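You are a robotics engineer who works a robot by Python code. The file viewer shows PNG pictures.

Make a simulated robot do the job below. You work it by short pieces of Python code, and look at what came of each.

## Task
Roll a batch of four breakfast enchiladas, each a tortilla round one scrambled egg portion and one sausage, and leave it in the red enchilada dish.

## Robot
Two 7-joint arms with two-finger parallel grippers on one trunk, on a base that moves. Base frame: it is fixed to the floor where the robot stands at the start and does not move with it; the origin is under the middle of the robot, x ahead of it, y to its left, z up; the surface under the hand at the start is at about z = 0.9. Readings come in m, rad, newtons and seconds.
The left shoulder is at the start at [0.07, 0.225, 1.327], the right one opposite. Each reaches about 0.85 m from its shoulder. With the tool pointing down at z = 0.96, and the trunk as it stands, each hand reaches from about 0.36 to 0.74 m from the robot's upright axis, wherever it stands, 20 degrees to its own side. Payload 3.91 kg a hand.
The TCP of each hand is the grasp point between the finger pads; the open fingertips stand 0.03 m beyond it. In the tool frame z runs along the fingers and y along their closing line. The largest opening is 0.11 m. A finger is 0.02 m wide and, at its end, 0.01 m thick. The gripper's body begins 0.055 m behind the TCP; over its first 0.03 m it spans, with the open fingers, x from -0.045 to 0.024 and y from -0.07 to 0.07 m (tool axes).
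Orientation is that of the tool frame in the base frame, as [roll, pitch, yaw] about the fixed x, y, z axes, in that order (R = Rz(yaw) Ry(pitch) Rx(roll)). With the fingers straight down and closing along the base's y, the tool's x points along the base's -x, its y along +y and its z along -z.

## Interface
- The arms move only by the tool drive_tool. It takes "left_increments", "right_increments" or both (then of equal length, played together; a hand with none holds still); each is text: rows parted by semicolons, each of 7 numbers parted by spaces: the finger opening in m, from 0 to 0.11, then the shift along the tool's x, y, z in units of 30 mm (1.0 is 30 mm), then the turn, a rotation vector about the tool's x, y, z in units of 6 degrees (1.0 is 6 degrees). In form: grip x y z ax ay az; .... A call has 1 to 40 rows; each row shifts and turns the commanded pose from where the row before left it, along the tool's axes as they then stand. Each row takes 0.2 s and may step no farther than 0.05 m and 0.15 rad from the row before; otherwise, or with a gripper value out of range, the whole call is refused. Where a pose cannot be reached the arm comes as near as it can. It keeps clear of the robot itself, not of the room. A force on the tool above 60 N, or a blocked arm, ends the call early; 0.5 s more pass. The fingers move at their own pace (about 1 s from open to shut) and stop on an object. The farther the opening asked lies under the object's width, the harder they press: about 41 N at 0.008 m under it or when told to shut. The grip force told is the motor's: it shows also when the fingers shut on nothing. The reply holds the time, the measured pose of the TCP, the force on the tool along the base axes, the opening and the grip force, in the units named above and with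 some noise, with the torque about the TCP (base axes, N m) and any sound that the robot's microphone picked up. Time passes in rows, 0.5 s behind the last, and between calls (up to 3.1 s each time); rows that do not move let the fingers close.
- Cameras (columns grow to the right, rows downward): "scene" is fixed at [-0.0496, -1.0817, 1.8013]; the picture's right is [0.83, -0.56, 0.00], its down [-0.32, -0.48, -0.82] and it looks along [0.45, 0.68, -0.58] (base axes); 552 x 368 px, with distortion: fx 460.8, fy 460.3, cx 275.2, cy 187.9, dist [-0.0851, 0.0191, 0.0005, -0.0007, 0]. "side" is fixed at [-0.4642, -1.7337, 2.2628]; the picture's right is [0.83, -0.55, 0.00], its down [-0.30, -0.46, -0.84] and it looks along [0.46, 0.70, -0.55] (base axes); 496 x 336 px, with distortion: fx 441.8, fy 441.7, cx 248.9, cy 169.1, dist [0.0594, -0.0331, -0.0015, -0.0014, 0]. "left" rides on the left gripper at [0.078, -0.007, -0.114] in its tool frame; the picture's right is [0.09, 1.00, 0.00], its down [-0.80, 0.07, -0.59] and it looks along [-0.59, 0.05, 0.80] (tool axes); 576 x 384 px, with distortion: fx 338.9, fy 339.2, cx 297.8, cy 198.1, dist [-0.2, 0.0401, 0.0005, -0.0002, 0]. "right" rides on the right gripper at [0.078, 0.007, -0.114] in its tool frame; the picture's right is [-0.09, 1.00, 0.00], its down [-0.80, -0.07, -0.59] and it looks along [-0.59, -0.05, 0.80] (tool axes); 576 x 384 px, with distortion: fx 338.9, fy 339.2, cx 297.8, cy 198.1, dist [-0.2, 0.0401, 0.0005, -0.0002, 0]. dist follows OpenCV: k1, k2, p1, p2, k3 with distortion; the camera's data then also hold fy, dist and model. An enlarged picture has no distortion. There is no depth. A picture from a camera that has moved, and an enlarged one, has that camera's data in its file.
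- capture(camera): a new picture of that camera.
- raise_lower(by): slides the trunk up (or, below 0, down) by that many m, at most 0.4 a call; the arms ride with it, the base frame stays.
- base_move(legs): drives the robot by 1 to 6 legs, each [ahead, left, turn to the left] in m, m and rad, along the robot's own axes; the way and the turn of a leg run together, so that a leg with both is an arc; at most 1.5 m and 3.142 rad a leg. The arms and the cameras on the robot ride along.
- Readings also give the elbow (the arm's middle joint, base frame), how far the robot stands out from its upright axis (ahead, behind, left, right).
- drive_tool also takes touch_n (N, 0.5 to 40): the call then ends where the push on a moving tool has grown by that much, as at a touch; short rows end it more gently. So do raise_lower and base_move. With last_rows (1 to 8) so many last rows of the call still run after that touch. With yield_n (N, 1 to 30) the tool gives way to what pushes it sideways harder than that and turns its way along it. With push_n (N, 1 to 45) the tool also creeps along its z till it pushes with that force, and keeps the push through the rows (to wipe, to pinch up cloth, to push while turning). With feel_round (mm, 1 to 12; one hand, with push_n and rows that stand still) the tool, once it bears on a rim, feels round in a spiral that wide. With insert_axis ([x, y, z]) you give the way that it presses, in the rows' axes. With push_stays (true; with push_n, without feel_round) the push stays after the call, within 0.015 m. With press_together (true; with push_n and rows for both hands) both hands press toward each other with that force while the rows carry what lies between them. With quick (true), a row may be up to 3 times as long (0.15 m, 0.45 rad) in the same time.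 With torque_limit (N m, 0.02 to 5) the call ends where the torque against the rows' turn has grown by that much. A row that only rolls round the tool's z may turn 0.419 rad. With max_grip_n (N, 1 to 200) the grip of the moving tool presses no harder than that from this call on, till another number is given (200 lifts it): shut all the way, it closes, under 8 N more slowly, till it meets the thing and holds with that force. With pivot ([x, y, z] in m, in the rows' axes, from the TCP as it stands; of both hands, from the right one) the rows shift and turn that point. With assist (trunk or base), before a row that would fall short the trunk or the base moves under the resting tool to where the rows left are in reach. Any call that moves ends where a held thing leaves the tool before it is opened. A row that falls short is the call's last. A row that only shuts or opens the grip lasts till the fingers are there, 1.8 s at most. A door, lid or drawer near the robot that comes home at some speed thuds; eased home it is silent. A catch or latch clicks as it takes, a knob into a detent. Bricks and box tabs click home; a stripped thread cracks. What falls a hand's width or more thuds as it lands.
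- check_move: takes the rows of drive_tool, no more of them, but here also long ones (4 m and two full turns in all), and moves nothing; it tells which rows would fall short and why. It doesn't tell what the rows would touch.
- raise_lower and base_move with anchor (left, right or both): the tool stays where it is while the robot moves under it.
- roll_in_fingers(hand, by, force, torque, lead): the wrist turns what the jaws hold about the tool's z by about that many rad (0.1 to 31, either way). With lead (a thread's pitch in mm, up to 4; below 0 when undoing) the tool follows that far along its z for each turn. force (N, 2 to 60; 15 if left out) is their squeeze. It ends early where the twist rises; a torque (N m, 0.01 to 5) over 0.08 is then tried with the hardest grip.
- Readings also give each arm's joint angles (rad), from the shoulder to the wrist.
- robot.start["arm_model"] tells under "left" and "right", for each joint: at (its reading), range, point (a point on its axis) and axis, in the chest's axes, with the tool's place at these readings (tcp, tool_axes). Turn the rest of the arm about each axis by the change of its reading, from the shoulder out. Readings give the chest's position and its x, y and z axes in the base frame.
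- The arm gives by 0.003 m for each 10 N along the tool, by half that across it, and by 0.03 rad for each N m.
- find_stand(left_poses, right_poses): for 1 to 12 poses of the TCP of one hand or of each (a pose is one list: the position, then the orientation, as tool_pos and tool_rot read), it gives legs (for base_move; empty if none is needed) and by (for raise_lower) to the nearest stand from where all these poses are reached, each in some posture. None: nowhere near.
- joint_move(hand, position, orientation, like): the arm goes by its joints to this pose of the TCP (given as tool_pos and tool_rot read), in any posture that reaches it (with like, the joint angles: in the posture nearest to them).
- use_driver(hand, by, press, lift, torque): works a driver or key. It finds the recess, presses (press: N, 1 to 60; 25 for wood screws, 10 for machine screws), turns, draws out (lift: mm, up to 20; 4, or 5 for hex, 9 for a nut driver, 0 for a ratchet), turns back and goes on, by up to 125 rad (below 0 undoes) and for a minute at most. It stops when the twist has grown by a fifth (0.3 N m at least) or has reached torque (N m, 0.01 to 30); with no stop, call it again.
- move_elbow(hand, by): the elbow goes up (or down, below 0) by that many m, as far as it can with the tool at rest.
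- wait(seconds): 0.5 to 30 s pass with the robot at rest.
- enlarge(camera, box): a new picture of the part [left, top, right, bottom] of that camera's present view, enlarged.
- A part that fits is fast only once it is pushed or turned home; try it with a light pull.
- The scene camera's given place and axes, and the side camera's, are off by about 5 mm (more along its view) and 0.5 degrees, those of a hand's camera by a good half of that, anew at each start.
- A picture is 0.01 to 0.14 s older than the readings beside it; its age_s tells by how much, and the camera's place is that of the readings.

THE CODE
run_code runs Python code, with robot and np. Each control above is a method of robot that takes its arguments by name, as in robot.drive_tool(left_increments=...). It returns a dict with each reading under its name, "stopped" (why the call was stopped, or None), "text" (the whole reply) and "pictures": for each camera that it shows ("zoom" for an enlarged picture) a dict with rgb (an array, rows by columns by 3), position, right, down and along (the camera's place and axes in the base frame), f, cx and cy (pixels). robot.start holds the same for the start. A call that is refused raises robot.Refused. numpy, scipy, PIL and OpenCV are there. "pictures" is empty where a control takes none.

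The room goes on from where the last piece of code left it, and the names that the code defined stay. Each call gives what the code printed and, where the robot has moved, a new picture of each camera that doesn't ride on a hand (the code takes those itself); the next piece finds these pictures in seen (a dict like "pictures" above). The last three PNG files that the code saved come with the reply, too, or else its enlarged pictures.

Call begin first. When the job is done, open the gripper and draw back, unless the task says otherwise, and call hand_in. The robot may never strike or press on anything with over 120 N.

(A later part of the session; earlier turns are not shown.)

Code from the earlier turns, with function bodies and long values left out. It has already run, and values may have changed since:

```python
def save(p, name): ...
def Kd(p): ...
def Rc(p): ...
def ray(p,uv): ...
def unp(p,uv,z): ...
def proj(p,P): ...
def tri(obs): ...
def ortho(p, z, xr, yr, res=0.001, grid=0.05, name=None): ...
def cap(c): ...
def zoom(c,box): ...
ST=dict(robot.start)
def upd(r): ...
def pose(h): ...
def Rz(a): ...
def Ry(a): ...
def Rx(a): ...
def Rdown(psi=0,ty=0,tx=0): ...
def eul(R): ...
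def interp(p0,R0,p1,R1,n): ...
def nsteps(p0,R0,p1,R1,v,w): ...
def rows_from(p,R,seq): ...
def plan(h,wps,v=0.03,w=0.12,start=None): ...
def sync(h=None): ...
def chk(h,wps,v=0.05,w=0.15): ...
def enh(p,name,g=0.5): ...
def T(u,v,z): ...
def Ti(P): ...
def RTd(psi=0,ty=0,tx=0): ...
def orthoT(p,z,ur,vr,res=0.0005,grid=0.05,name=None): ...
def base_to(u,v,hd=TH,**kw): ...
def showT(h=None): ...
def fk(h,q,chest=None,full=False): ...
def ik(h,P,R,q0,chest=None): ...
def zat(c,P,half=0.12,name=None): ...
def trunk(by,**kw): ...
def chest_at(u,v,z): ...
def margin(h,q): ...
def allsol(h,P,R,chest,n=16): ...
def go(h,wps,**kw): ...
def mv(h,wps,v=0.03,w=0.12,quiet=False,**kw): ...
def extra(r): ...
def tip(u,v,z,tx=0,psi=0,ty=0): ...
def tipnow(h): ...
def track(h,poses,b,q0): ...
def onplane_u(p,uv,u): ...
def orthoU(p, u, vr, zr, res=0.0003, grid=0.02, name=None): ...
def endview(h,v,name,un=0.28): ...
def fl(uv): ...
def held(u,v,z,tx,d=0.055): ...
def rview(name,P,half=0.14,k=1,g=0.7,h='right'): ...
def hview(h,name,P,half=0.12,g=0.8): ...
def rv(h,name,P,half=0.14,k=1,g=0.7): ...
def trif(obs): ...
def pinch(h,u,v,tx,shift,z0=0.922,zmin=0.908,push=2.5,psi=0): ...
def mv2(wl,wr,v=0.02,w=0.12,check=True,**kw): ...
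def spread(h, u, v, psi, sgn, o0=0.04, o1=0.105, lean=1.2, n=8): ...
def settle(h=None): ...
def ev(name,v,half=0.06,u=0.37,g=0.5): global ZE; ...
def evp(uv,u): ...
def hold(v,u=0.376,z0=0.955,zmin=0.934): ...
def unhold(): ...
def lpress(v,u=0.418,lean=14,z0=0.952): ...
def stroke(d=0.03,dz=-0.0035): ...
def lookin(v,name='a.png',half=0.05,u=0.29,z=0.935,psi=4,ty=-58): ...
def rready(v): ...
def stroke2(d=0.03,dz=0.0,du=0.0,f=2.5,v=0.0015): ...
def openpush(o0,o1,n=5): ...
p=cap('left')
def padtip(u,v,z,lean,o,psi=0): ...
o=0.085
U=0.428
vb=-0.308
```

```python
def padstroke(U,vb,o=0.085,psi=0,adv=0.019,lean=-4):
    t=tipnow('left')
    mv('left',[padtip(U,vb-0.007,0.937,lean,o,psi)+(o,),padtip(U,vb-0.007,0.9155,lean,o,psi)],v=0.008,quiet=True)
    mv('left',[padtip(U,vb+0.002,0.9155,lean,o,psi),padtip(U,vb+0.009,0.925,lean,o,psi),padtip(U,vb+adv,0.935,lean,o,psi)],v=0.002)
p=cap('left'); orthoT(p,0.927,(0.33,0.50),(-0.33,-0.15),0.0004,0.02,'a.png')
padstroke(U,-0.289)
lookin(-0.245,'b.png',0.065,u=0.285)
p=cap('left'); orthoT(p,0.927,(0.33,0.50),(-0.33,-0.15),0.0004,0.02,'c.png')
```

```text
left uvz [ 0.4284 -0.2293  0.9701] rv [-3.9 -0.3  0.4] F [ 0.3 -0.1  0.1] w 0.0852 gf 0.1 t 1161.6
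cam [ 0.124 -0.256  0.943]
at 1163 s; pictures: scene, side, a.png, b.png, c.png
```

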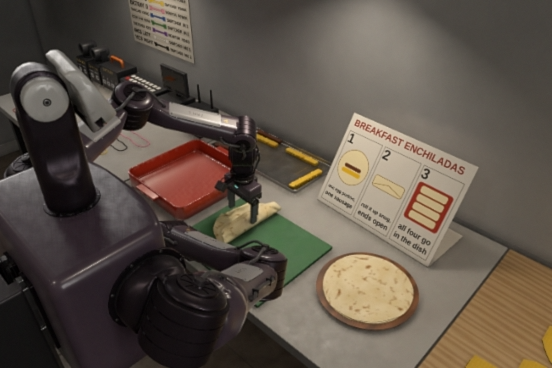

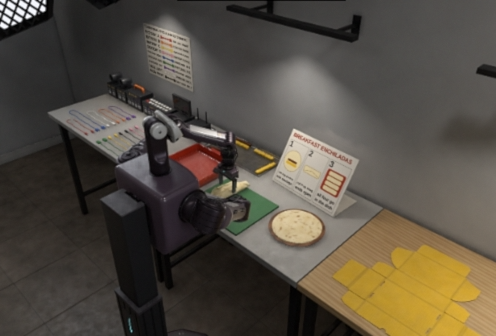

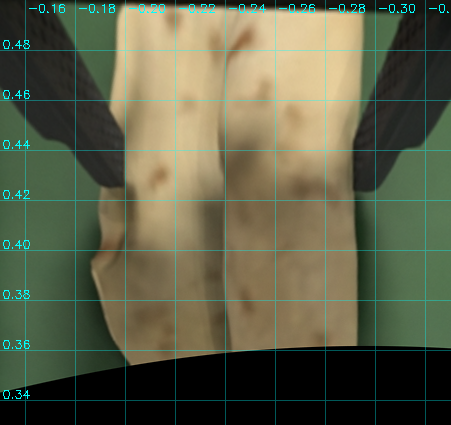

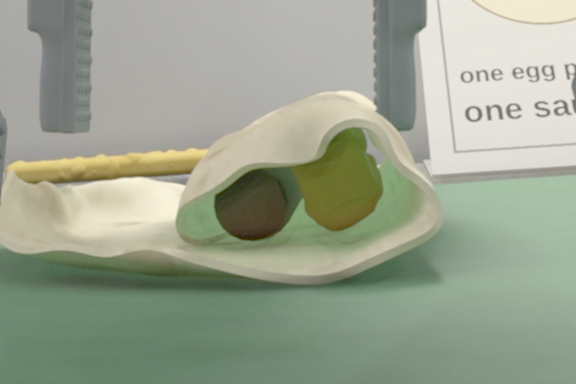

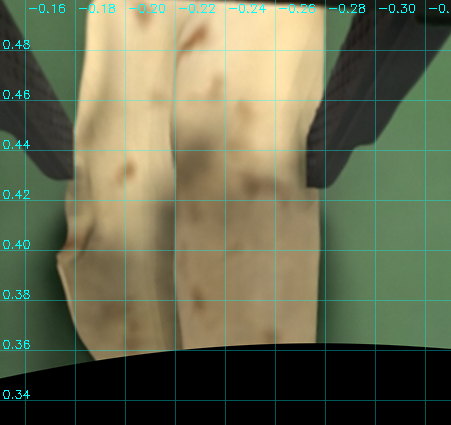

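```python
def twotip(U,vf,zf,o,lean,psi=0):
    # vf,zf: inner corner of the left finger
    a=np.radians(lean); d=Rz(psi)@np.array([0,-o/2*np.cos(a),0])
    return tip(U+d[0],vf+d[1],zf+o/2*np.sin(a),lean,psi)
U=0.43; vf=-0.198; o=0.085
mv('left',[twotip(U,vf,0.94,o,2)+(o,)],v=0.01,quiet=True)
settle('left')
mv('left',[twotip(U,vf,0.922,o,2)],v=0.008,quiet=True)
mv('left',[twotip(U,vf,0.909,o,2)],v=0.002,touch_n=2)
t=tipnow('left'); zf=t[2]-o/2*np.sin(np.radians(2))-0.0004; print(t,zf)
ev('a.png',-0.235,0.065,g=0.45)
def zl(l): return zf+0.008*(np.sin(np.radians(l))-np.sin(np.radians(2)))
mv('left',[twotip(U,vf,zl(2),0.077,2)+(0.077,2),twotip(U,vf,zl(6),0.072,6)+(0.072,1),(None,None,0.072,1),twotip(U,vf,zl(11),0.067,11)+(0.067,1),(None,None,0.067,1)])
ev('b.png',-0.235,0.065,g=0.45)
mv('left',[twotip(U,vf,zl(16),0.062,16)+(0.062,1),(None,None,0.062,1),twotip(U,vf,zl(21),0.057,21)+(0.057,1),(None,None,0.057,1)])
ev('c.png',-0.235,0.065,g=0.45)
```

```text
offset left [-0.0004 -0.0002  0.0018]
  >> stopped in row 6 (left hand): the force on the tool changed by as much as was asked; the commanded pose now lies on the row's line, as far along as the tool got
left uvz [ 0.4296 -0.2402  0.9463] rv [ 2.3 -0.2  0.5] F [-0.1 -0.3  0.1] w 0.0852 gf 0.6 t 1167.8
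[ 0.4297 -0.2414  0.9163] 0.9144167713901438
left uvz [ 0.4295 -0.2243  0.9518] rv [11.4  0.   0.1] F [-1.3 -1.4  2.8] w 0.0701 gf 0.1 t 1169.9
left uvz [ 0.4301 -0.2144  0.9555] rv [20.9 -0.3  0.2] F [-0.3  0.3  2.9] w 0.0568 gf 0.1 t 1171.1
at 1171 s; pictures: scene, side, a.png, b.png, c.png
```

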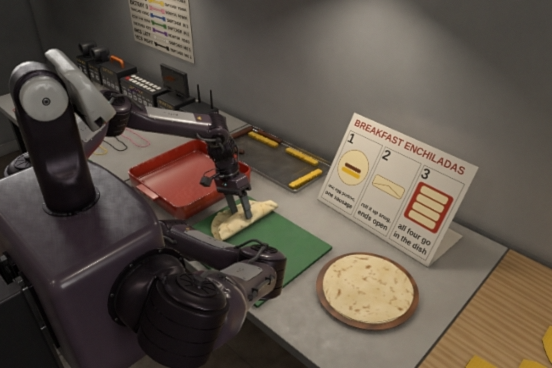

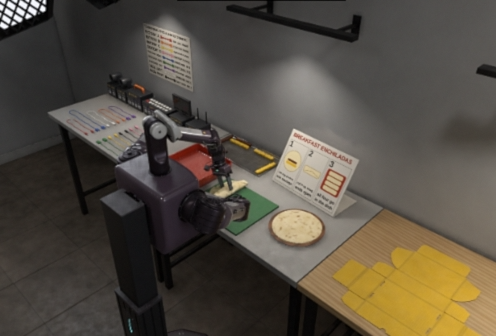

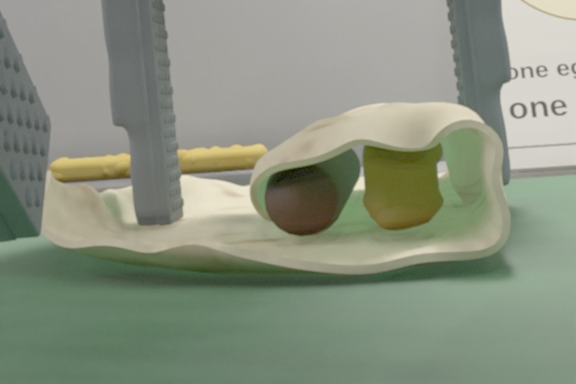

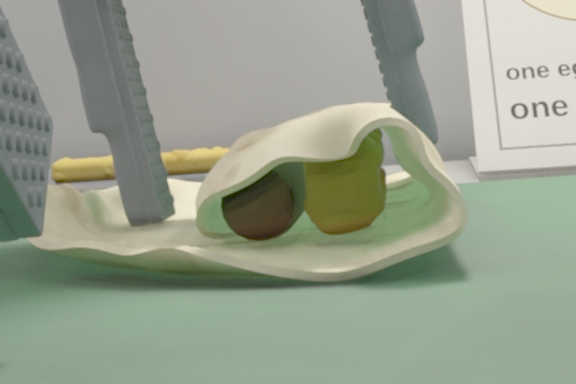

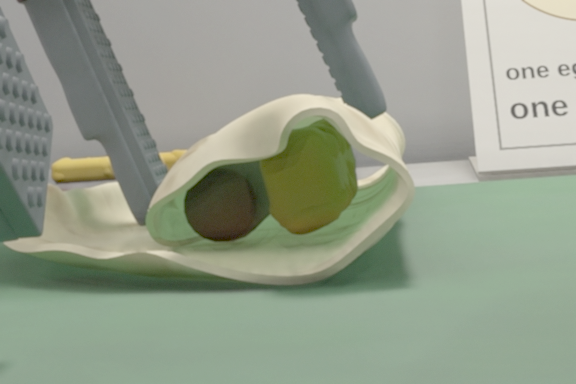

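```python
mv('left',[twotip(U,vf+0.002,zl(26),0.052,26)+(0.052,1),(None,None,0.052,2),twotip(U,vf+0.004,zl(31),0.047,31)+(0.047,1),(None,None,0.047,2)],max_grip_n=8)
ev('a.png',-0.225,0.055,g=0.45)
mv('left',[twotip(U,vf+0.005,zl(35),0.042,35)+(0.042,1),(None,None,0.042,2)])
ev('b.png',-0.225,0.055,g=0.45)
hview('left','c.png',T(0.41,-0.22,0.925),0.10)
```

```text
left uvz [ 0.4297 -0.1994  0.9577] rv [31.5 -0.1  0.4] F [-0.3 -0.8  5.2] w 0.0467 gf 1.9 t 1172.7
left uvz [ 0.4294 -0.1943  0.9567] rv [35.4 -0.5  0.4] F [ 1.1 -1.2  4.5] w 0.0421 gf 0.1 t 1174.1
at 1174 s; pictures: scene, side, a.png, b.png, c.png
```

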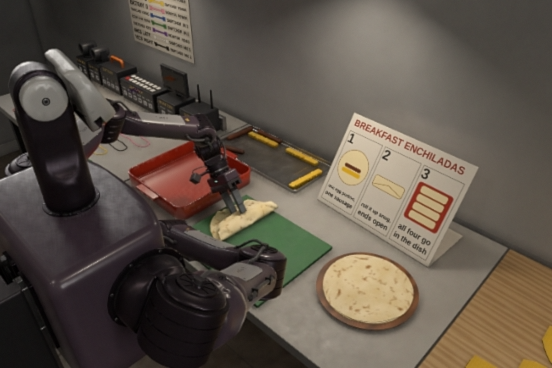

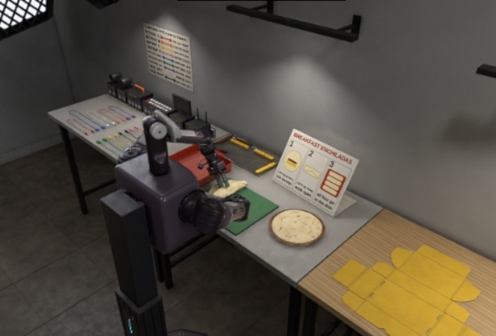

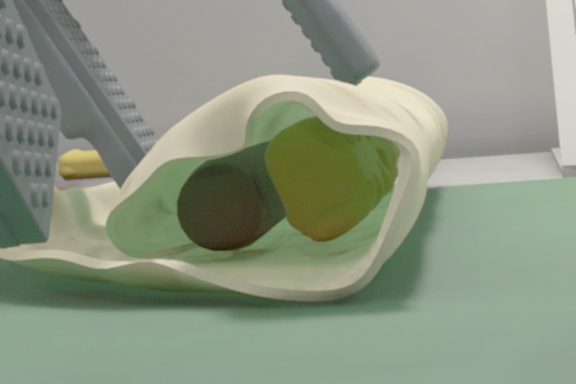

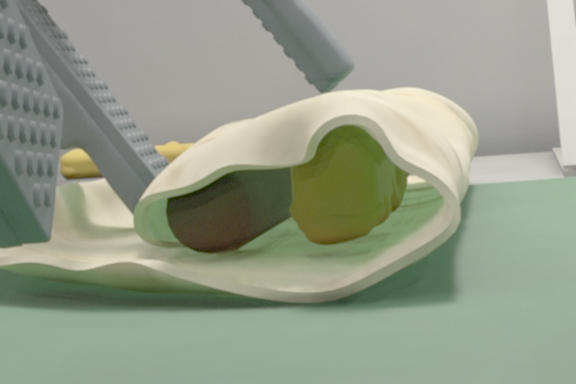

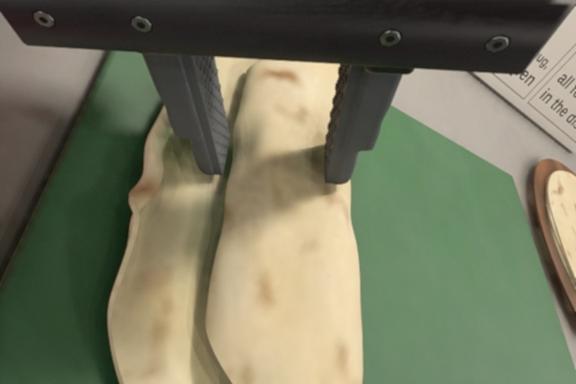

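```python
t=tipnow('left')
mv('left',[tip(t[0],t[1]+0.008,t[2]+0.015,30),tip(t[0],t[1]+0.005,0.98,15),tip(0.39,-0.25,1.04,0)+(0.11,)],v=0.015,max_grip_n=200,quiet=True)
ev('b.png',-0.235,0.065,g=0.45)
p=cap('left')
orthoT(p,0.927,(0.28,0.56),(-0.33,-0.12),0.0004,0.02,'c.png')
```

```text
at 1177 s; pictures: scene, side, b.png, c.png
```

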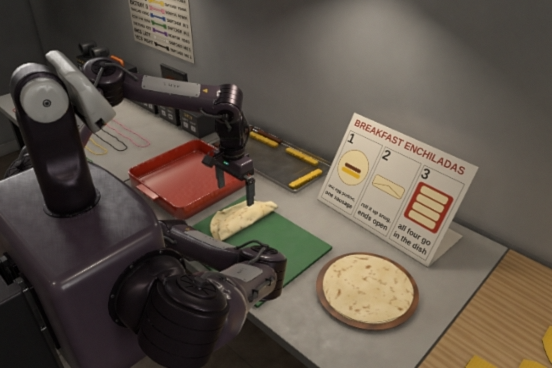

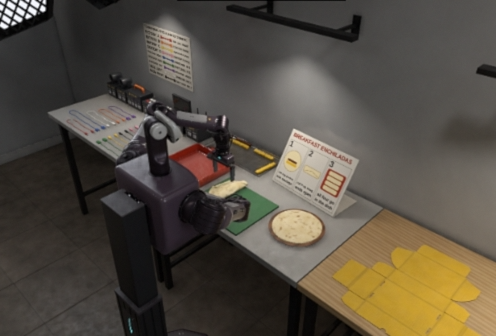

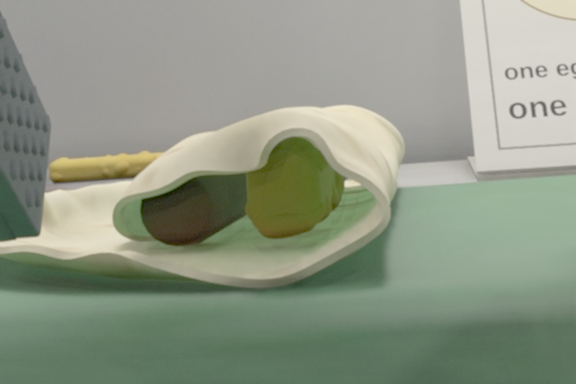

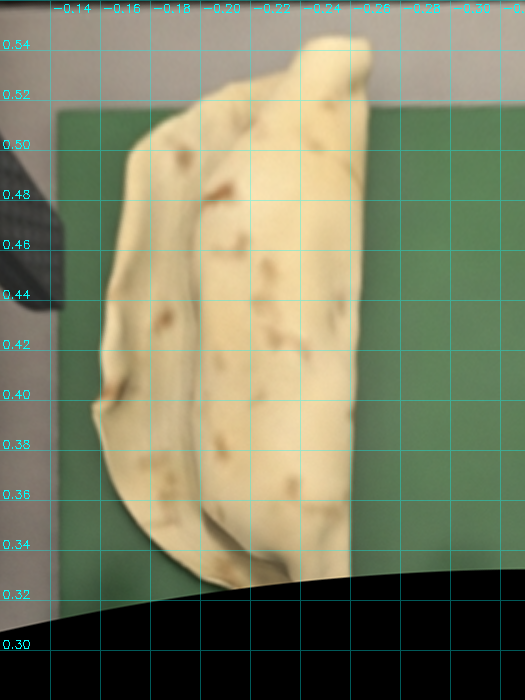

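```python
go('left',[tip(0.43,-0.208,0.975,0)+(0.0,)],v=0.025,quiet=True,max_grip_n=200)
lpress(-0.208,u=0.43,lean=0,z0=0.952)
stroke2(-0.036,0,0,f=2,v=0.002)
ev('a.png',-0.24,0.065,g=0.45)
t=tipnow('left')
mv('left',[tip(t[0],t[1]-0.005,0.97,0),tip(0.39,-0.26,1.04,0)+(0.11,)],v=0.015,quiet=True)
lookin(-0.26,'b.png',0.08,u=0.285)
p=cap('left')
orthoT(p,0.927,(0.28,0.56),(-0.39,-0.13),0.0004,0.02,'c.png')
```

```text
offset left [ 0.0012 -0.0005 -0.0025]
  >> stopped in row 10 (left hand): the force on the tool changed by as much as was asked; the commanded pose now lies on the row's line, as far along as the tool got
left uvz [ 0.4293 -0.2079  0.9648] rv [ 0.3 -0.5  0.2] F [0.1 0.7 1.8] w 0.0001 gf 20.3 t 1184.1
press tip [ 0.4295 -0.2081  0.9348]
left uvz [ 0.4284 -0.2435  0.9665] rv [ 0.3 -0.3  0.2] F [-0.1  0.9  3.4] w 0.0001 gf 20.1 t 1188.2
stroke tip [ 0.4286 -0.2437  0.9365]
cam [ 0.125 -0.27   0.944]
at 1193 s; pictures: scene, side, a.png, b.png, c.png
```

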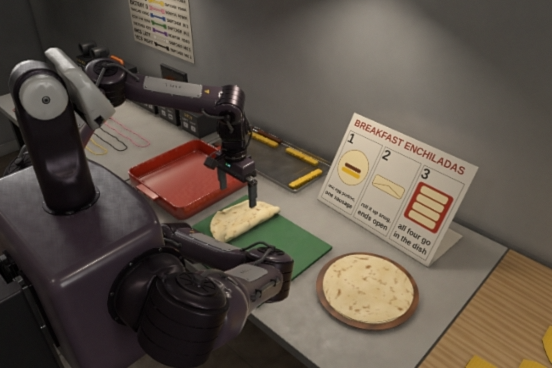

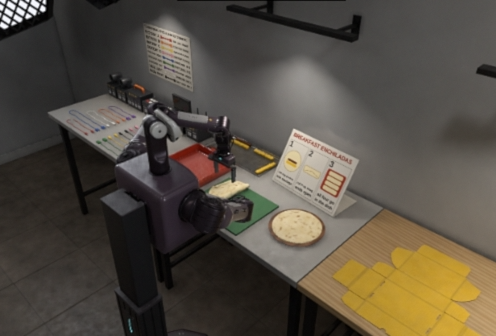

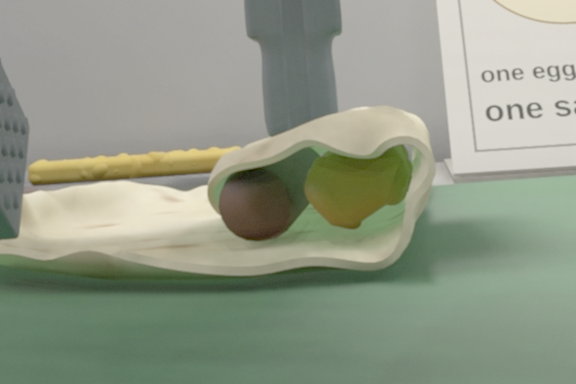

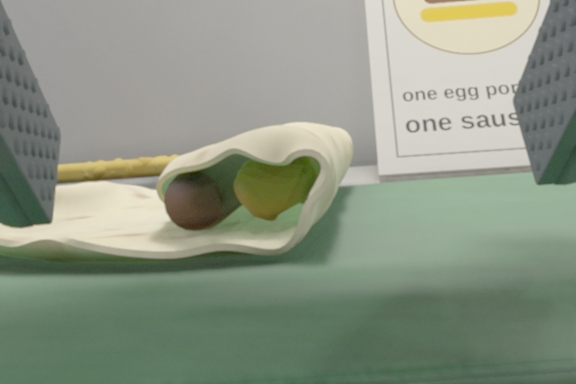

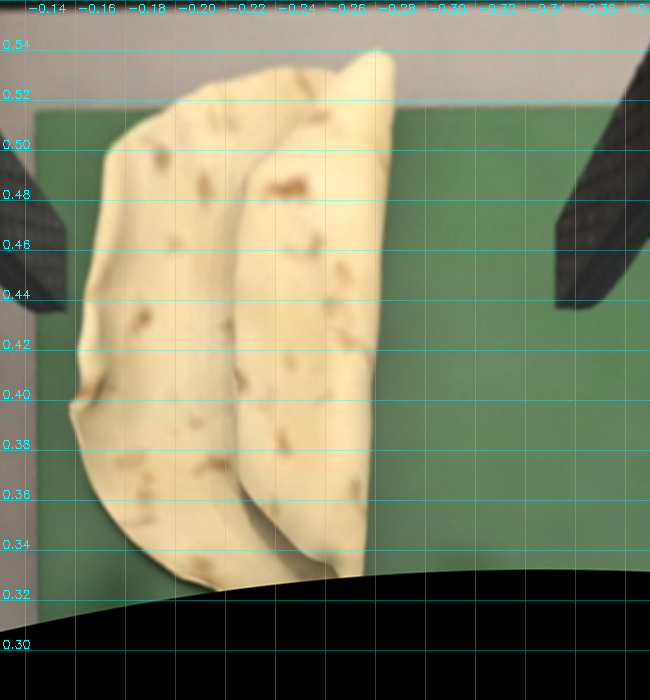

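```python
go('left',[tip(0.43,-0.232,0.975,0)+(0.0,)],v=0.025,quiet=True,max_grip_n=200)
lpress(-0.232,u=0.43,lean=0,z0=0.95)
stroke2(-0.036,0,0,f=2,v=0.002)
ev('a.png',-0.26,0.065,g=0.45)
t=tipnow('left')
mv('left',[tip(t[0],t[1]-0.005,0.97,0),tip(0.39,-0.27,1.04,0)+(0.11,)],v=0.015,quiet=True)
ev('b.png',-0.27,0.08,g=0.45)
p=cap('left')
orthoT(p,0.927,(0.28,0.56),(-0.39,-0.13),0.0004,0.02,'c.png')
```

```text
offset left [-0.0012  0.0006 -0.0004]
  >> stopped in row 8 (left hand): the force on the tool changed by as much as was asked; the commanded pose now lies on the row's line, as far along as the tool got
left uvz [ 0.4288 -0.2322  0.9643] rv [ 0.4 -0.3  0.2] F [-0.5 -0.2  3.8] w 0.0 gf 22.9 t 1199.2
press tip [ 0.429  -0.2324  0.9343]
left uvz [ 0.4301 -0.2674  0.9664] rv [ 0.4 -0.2  0.2] F [0.2 1.1 3.1] w 0.0 gf 22.9 t 1203.4
stroke tip [ 0.4302 -0.2676  0.9364]
at 1206 s; pictures: scene, side, a.png, b.png, c.png
```

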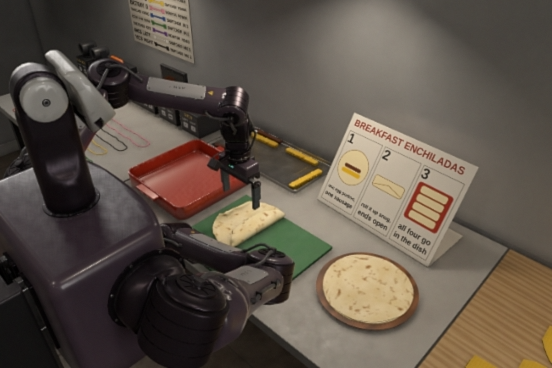

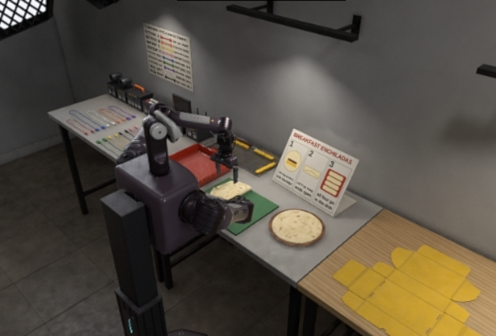

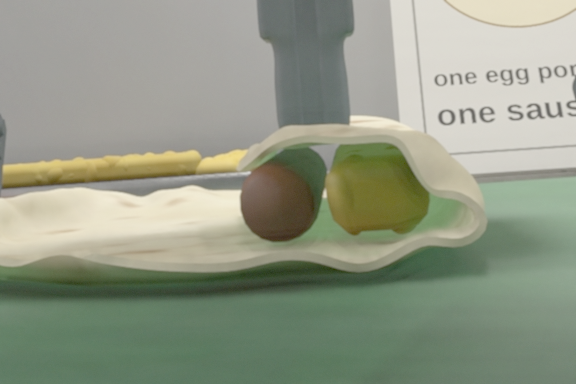

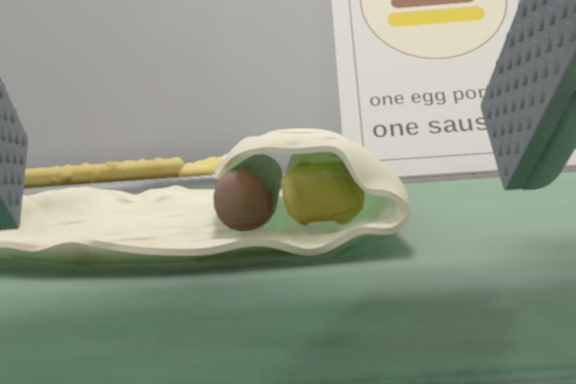

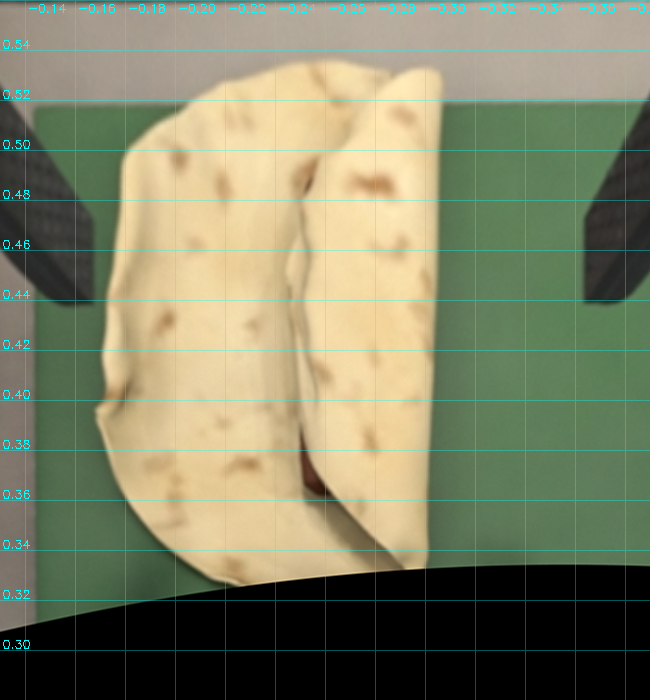

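```python
go('left',[tip(0.428,-0.181,0.97,3)+(0.026,),(None,None,0.026,1),tip(0.428,-0.181,0.938,3)],v=0.025,quiet=True,max_grip_n=200)
settle('left')
pinch('left',0.428,-0.181,3,-0.005,z0=0.928,push=3)
hview('left','a.png',T(0.42,-0.19,0.92),0.07)
ev('b.png',-0.25,0.08)
```

```text
offset left [-0.0001 -0.0002 -0.0014]
  >> stopped in row 10 (left hand): the force on the tool changed by as much as was asked; the commanded pose now lies on the row's line, as far along as the tool got
left uvz [ 0.4281 -0.1791  0.9432] rv [ 3.  -0.3  0.4] F [ 1.  -0.1  3.9] w 0.0254 gf 0.0 t 1212.2
left uvz [ 0.4277 -0.1832  0.9431] rv [ 3.4 -0.2  0.1] F [0.1 1.5 5.1] w 0.0034 gf 16.4 t 1214.8
tip [ 0.4279 -0.185   0.9132]
at 1215 s; pictures: scene, side, a.png, b.png
```

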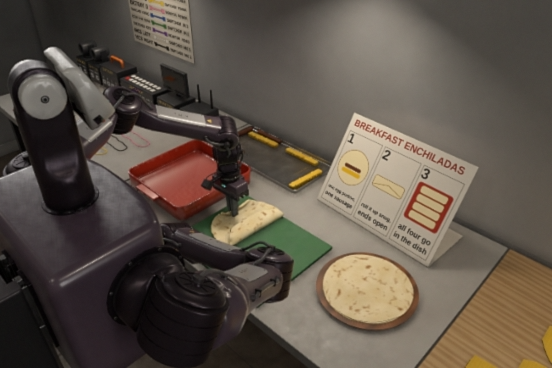

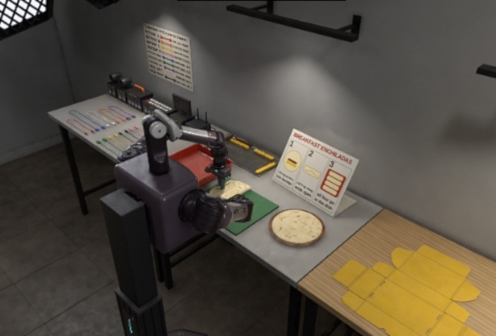

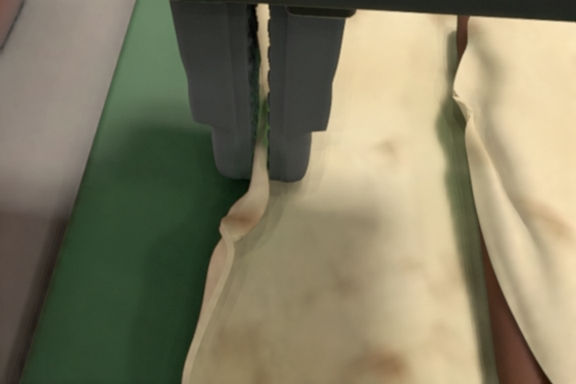

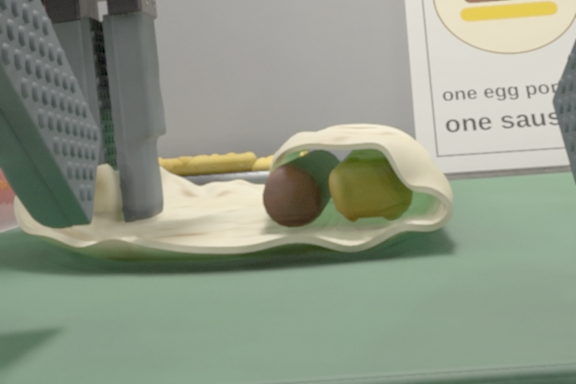

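```python
U=0.428
go('left',[tip(U,-0.187,0.921,3),tip(U,-0.198,0.942,0),tip(U,-0.22,0.962,-8),tip(U,-0.25,0.967,-20),tip(U,-0.275,0.958,-30),tip(U,-0.295,0.947,-35)],v=0.01)
lookin(-0.29,'a.png',0.06,u=0.285)
go('left',[tip(U,-0.325,0.946,-35)],v=0.004)
ev('b.png',-0.29,0.06,g=0.45)
z=zat('scene',T(0.42,-0.30,0.93),0.15,'c.png')
```

```text
left uvz [ 0.4284 -0.3131  0.9708] rv [-34.6  -0.3  -0. ] F [ 0.4 -0.4  0.1] w 0.0034 gf 16.8 t 1219.6
cam [ 0.124 -0.3    0.944]
NOT MOVED: left hand would fall short: row 1 (row 1: joint 3, 5 at its end (1 is at the shoulder); short by 0.008 m and 0.0 rad; no clear posture reaches the last pose from here; it does with the base 0.1 m ahead and 0.0 to the left; it does with the tool turned by [-0.262, -0.052, 0.0] rad about the base axes; with assist the robot looks for a place from which the rows are in reach)
Traceback (most recent call last):
  File "code200", line 4, in <module>
    go('left',[tip(U,-0.325,0.946,-35)],v=0.004)
    ~~^^^^^^^^^^^^^^^^^^^^^^^^^^^^^^^^^^^^^^^^^^
  File "code21", line 6, in go
    print('NOT MOVED:',r['text']); raise RuntimeError('unreachable')
                                   ^^^^^^^^^^^^^^^^^^^^^^^^^^^^^^^^^
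RuntimeError: unreachable
at 1221 s; pictures: scene, side, a.png
```

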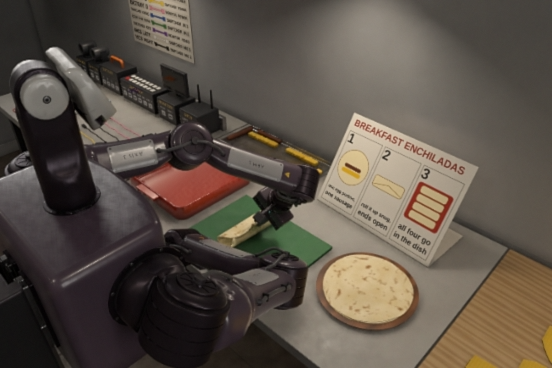

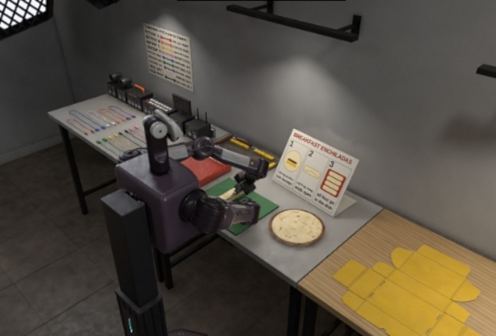

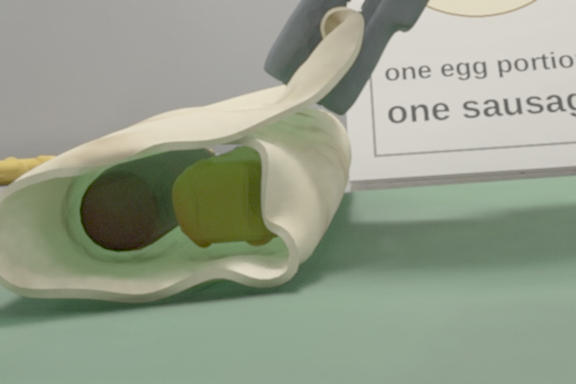

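```python
print(ST['left_joint angles'],ST['left_elbow'],ST['chest position'])
print([j['range'] for j in robot.start['arm_model']['left']['joints']] if 'joints' in robot.start['arm_model']['left'] else robot.start['arm_model']['left'])
for l in (-30,-25,-20):
    print(l); chk('left',[tip(U,-0.305,0.946,l),tip(U,-0.37,0.945,l)])
```

```text
[1.576, -0.218, -2.452, 0.688, -1.478, 0.295, 2.431] [0.2623, -0.2739, 1.305] [-0.0535, -0.4924, 1.3204]
{'at': [2.25392, 0.26145, -1.96454, 1.46904, -1.46102, 0.66776, 2.68275], 'range': [[-1.15192, 2.96706], [-0.40143, 2.56563], [-2.56563, 2.56563], [0.03491, 2.51327], [-1.46608, 1.46608], [-2.00713, 2.00713], [-3.00197, 3.00197]], 'point': [[0.0645, 0.1566, 0.0003], [0.0645, 0.2266, 0.0002], [0.1317, 0.25, 0.0553], [0.2971, 0.2866, 0.1811], [0.4541, 0.0481, 0.1704], [0.4961, 0.0686, 0.1118], [0.4965, 0.0685, 0.0568]], 'axis': [[0.0, -1.0, 0.0012], [-0.6344, 0.001, 0.773], [-0.7467, -0.2593, -0.6125], [0.5092, 0.3697, -0.7772], [-0.6994, -0.3486, -0.624], [-0.4428, 0.8966, -0.0046], [-0.0075, 0.0014, 1.0]], 'slides': [False, False, False, False, False, False, False], 'tcp': [0.4976, 0.0683, -0.0782], 'tool_axes': [[-1.0, 0.0001, -0.0075], [0.0001, 1.0, -0.0014], [0.0075, -0.0014, -1.0]]}
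-30
left hand would fall short: row 3 (row 3: the arm would meet the robot's body; short by 0.013 m and 0.0 rad; the last pose is in reach with the trunk moved by 0.1 m; with assist the robot looks for a place from which the rows are in reach)
-25
every row is in reach
-20
every row is in reach
at 1221 s; pictures: scene, side
```

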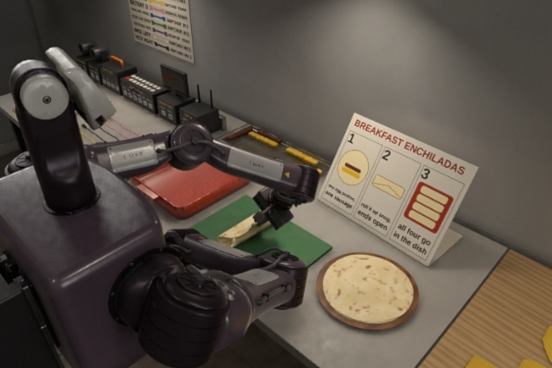

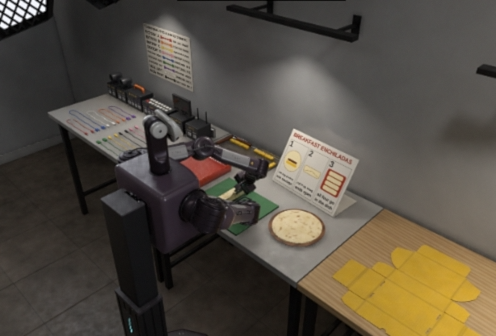

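```python
go('left',[tip(U,-0.297,0.945,-23),tip(U,-0.325,0.944,-23)],v=0.004)
ev('b.png',-0.29,0.06,g=0.45)
z=zat('scene',T(0.42,-0.30,0.93),0.15,'a.png')
p=cap('left')
orthoT(p,0.927,(0.28,0.56),(-0.38,-0.20),0.0004,0.02,'c.png')
```

```text
left uvz [ 0.4273 -0.3369  0.971 ] rv [-22.9  -0.2   0.1] F [-0.5  0.7  0.6] w 0.0034 gf 16.6 t 1223.6
at 1224 s; pictures: scene, side, b.png, a.png, c.png
```

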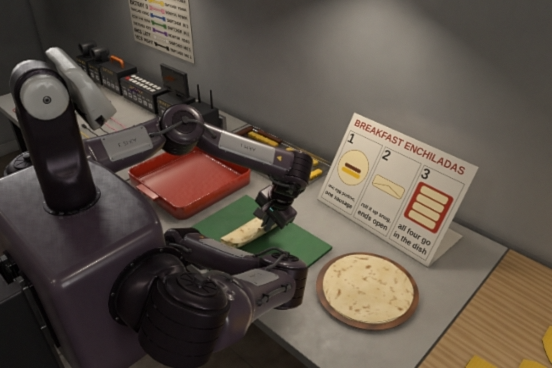

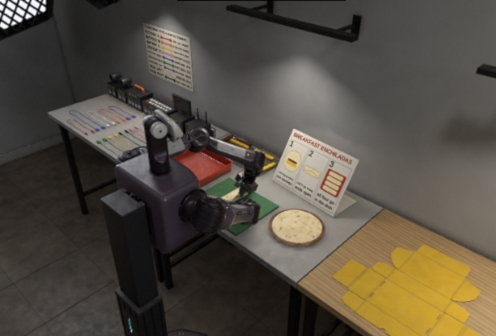

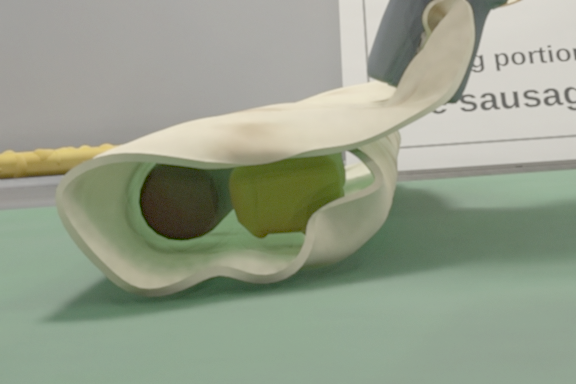

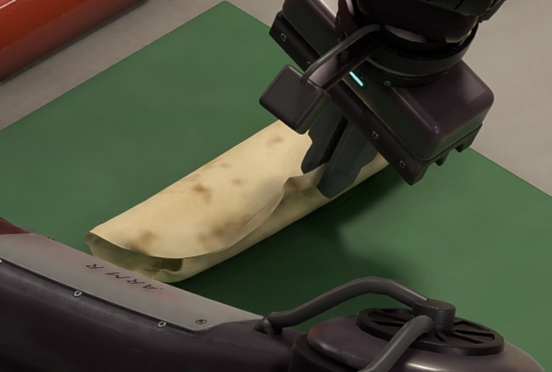

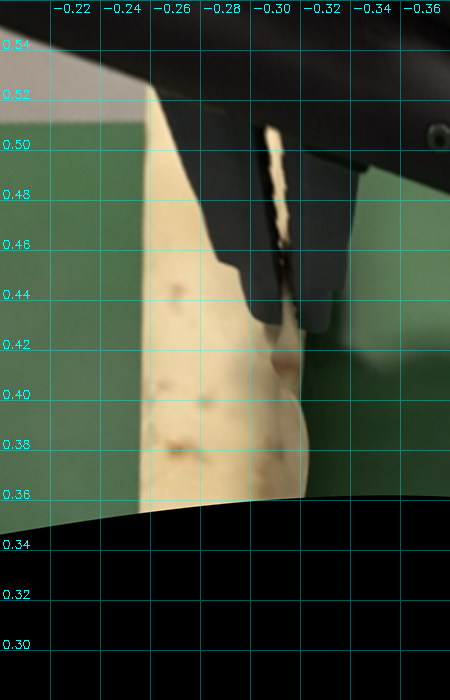

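```python
go('left',[tip(U,-0.345,0.94,-23),tip(U,-0.365,0.935,-23)],v=0.004)
lookin(-0.31,'b.png',0.06,u=0.285)
z=zat('scene',T(0.42,-0.31,0.93),0.15,'a.png')
p=cap('left')
orthoT(p,0.927,(0.28,0.56),(-0.40,-0.22),0.0004,0.02,'c.png')
```

```text
left uvz [ 0.428  -0.3775  0.9631] rv [-22.9  -0.2   0.1] F [ 0.3  0.1 -0.2] w 0.0034 gf 16.5 t 1226.5
cam [ 0.125 -0.32   0.943]
at 1229 s; pictures: scene, side, b.png, a.png, c.png
```

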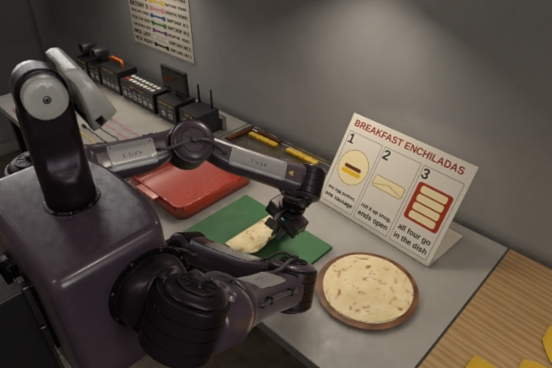

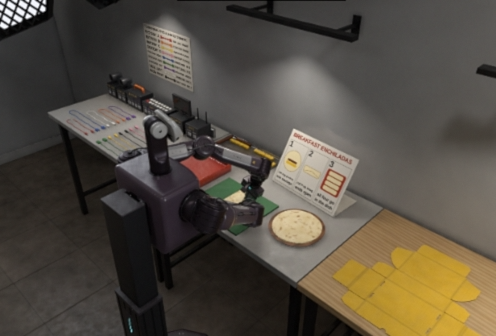

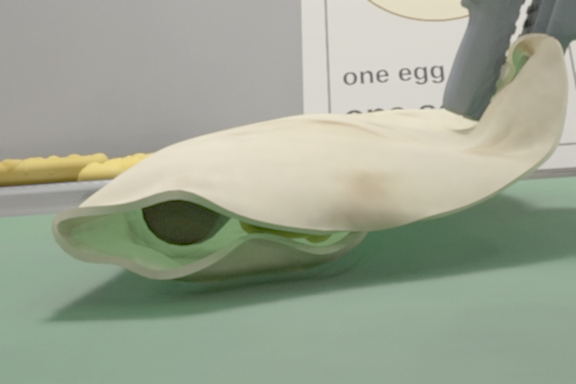

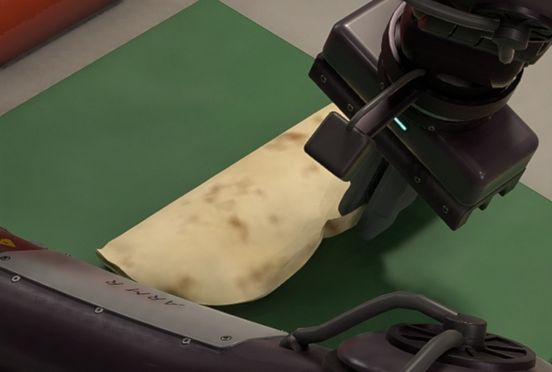

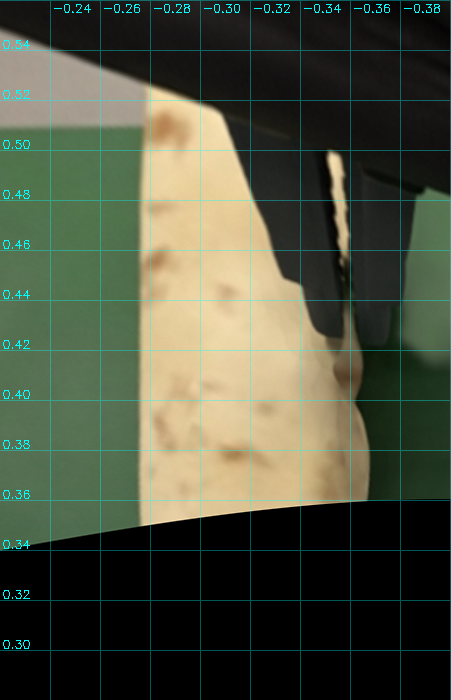

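```python
go('left',[tip(U,-0.362,0.926,-23)],v=0.004,quiet=True)
mv('left',[(None,None,0.014,1),(None,None,0.014,2),tip(U,-0.374,0.945,-23),tip(U,-0.375,0.97,-15),tip(0.39,-0.31,1.04,0)+(0.11,)],v=0.015,max_grip_n=200,quiet=True)
ev('b.png',-0.315,0.065,g=0.45)
z=zat('scene',T(0.42,-0.31,0.93),0.15,'a.png')
p=cap('left')
orthoT(p,0.927,(0.28,0.56),(-0.40,-0.22),0.0004,0.02,'c.png')
```

```text
at 1234 s; pictures: scene, side, b.png, a.png, c.png
```

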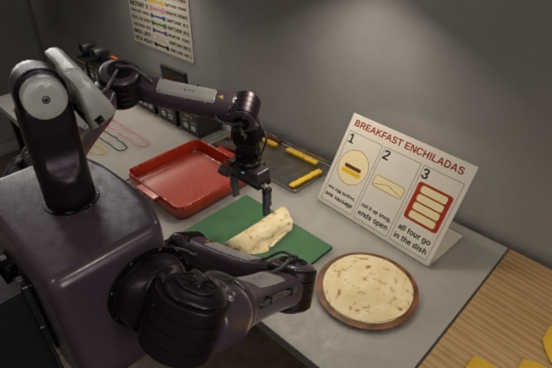

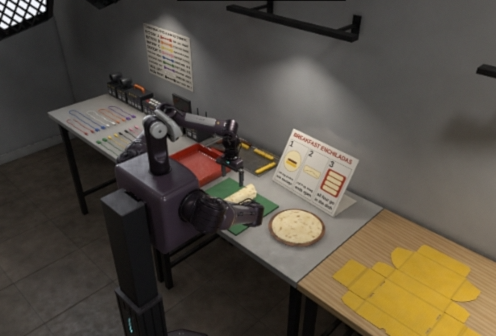

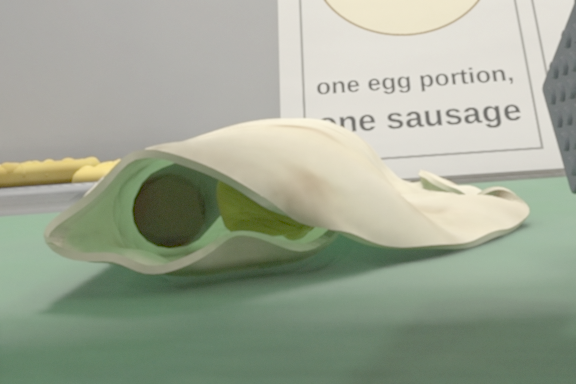

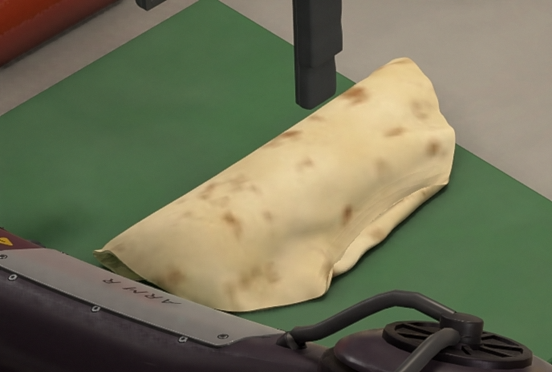

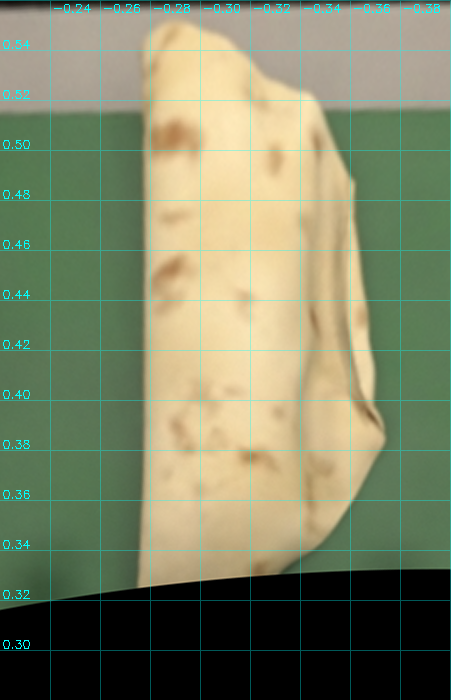

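```python
U=0.431; vc=-0.3065
go('left',[tip(U,vc,0.975,3.5)+(0.072,),(None,None,0.072,1),tip(U,vc,0.948,3.5)],v=0.02,quiet=True)
settle('left')
mv('left',[tip(U,vc,0.9185,3.5)],v=0.004)
ev('a.png',-0.315,0.065,g=0.45)
mv('left',[(None,None,0.02,1),(None,None,0.02,2)],max_grip_n=8)
print(tipnow('left'))
ev('b.png',-0.315,0.065,g=0.45)
z=zat('scene',T(0.42,-0.31,0.93),0.15,'c.png')
```

```text
offset left [ 0.001  -0.     -0.0024]
left uvz [ 0.4309 -0.306   0.9488] rv [ 3.7 -0.2  0.4] F [-0.7 -0.3 -0.7] w 0.0717 gf 0.0 t 1238.4
left uvz [ 0.4311 -0.3049  0.9482] rv [ 4.  -0.2  0.3] F [ 0.5 -0.3 -0.5] w 0.0514 gf 11.3 t 1241.4
[ 0.4312 -0.307   0.9183]
at 1241 s; pictures: scene, side, a.png, b.png, c.png
```

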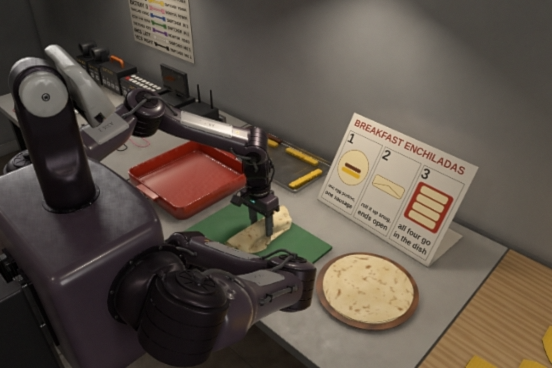

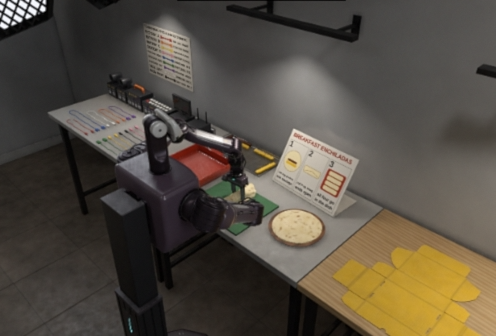

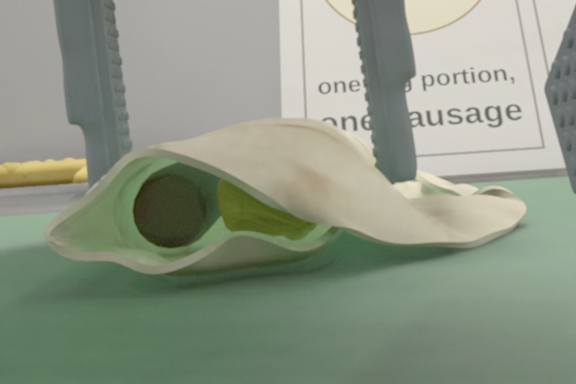

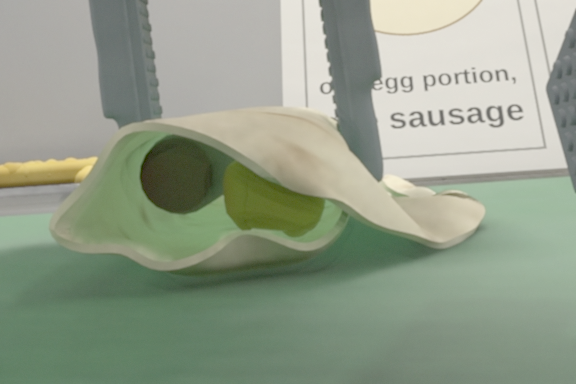

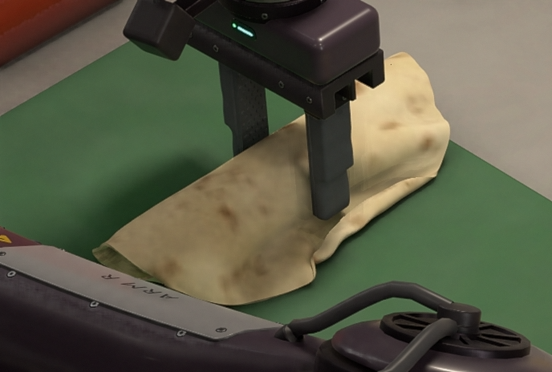

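```python
mv('left',[tip(U,-0.307,0.93,3.5)],v=0.003)
ev('a.png',-0.315,0.065,g=0.45)
mv('left',[tip(U,-0.307,0.965,0)],v=0.005)
go('right',[tip(0.275,-0.315,0.95,0,4,-58)],v=0.02,quiet=True)
ZE=hview('right','b.png',T(0.37,-0.315,0.955),0.075,0.45)
z=zat('scene',T(0.42,-0.31,0.96),0.15,'c.png')
```

```text
left uvz [ 0.4319 -0.3068  0.9604] rv [ 3.9 -0.1  0.5] F [-0.2 -0.2 -1.3] w 0.0516 gf 10.5 t 1242.7
left uvz [ 0.4312 -0.3075  0.9972] rv [ 0.5 -0.1  0.2] F [ 0.1  0.1 -1.2] w 0.0508 gf 10.0 t 1245.0
at 1246 s; pictures: scene, side, a.png, b.png, c.png
```

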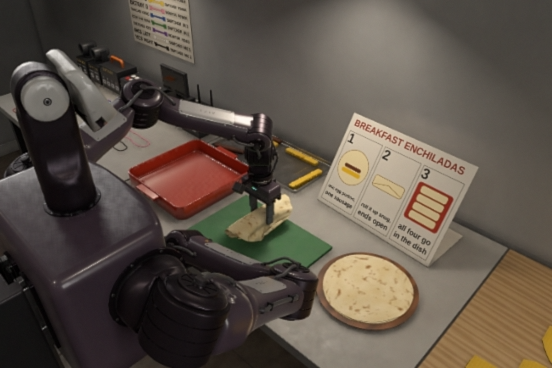

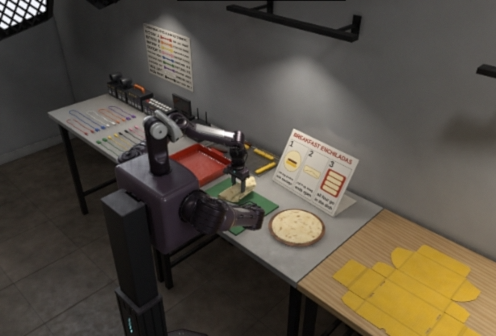

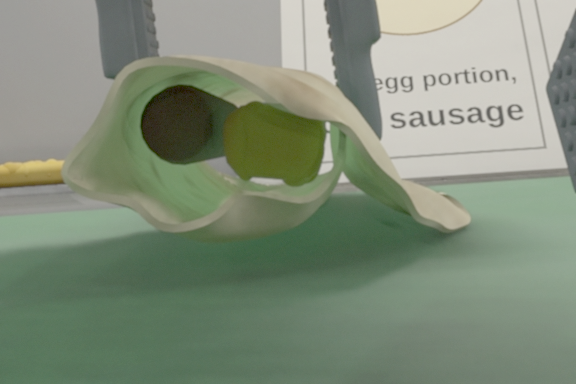

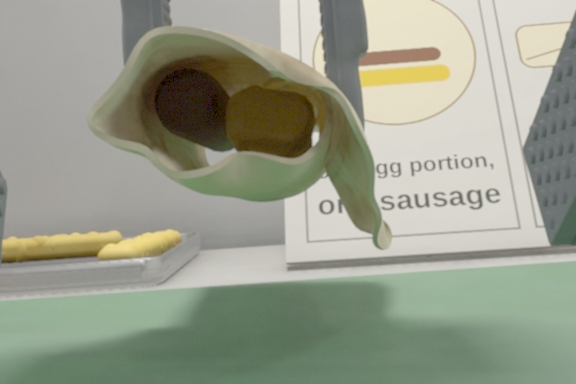

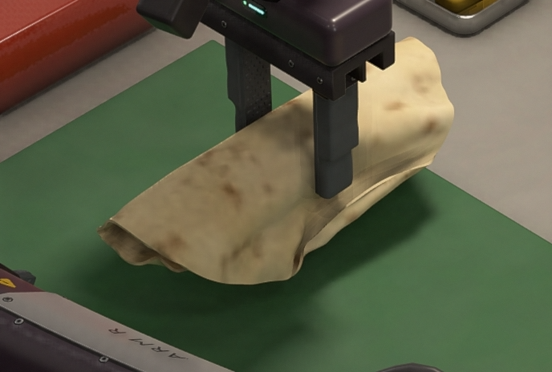

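```python
print('tail',evp((383,248),0.39),'sling',evp((260,200),0.38),'saus',evp((188,103),0.367),'egg',evp((268,120),0.36),tipnow('left'))
go('left',[tip(U,-0.29,0.965,-20)],v=0.006,w=0.06)
ZE=hview('right','b.png',T(0.37,-0.305,0.945),0.075,0.45)
z=zat('scene',T(0.42,-0.31,0.96),0.15,'c.png')
```

```text
tail [ 0.39   -0.3416  0.9346] sling [ 0.38   -0.3075  0.9511] saus [ 0.367  -0.2905  0.9789] egg [ 0.36   -0.312   0.9723] [ 0.4313 -0.3073  0.9674]
left uvz [ 0.4308 -0.3013  0.994 ] rv [-19.7  -0.2   0.2] F [ 0.6 -0.5 -2. ] w 0.0507 gf 9.3 t 1248.0
at 1248 s; pictures: scene, side, b.png, c.png
```

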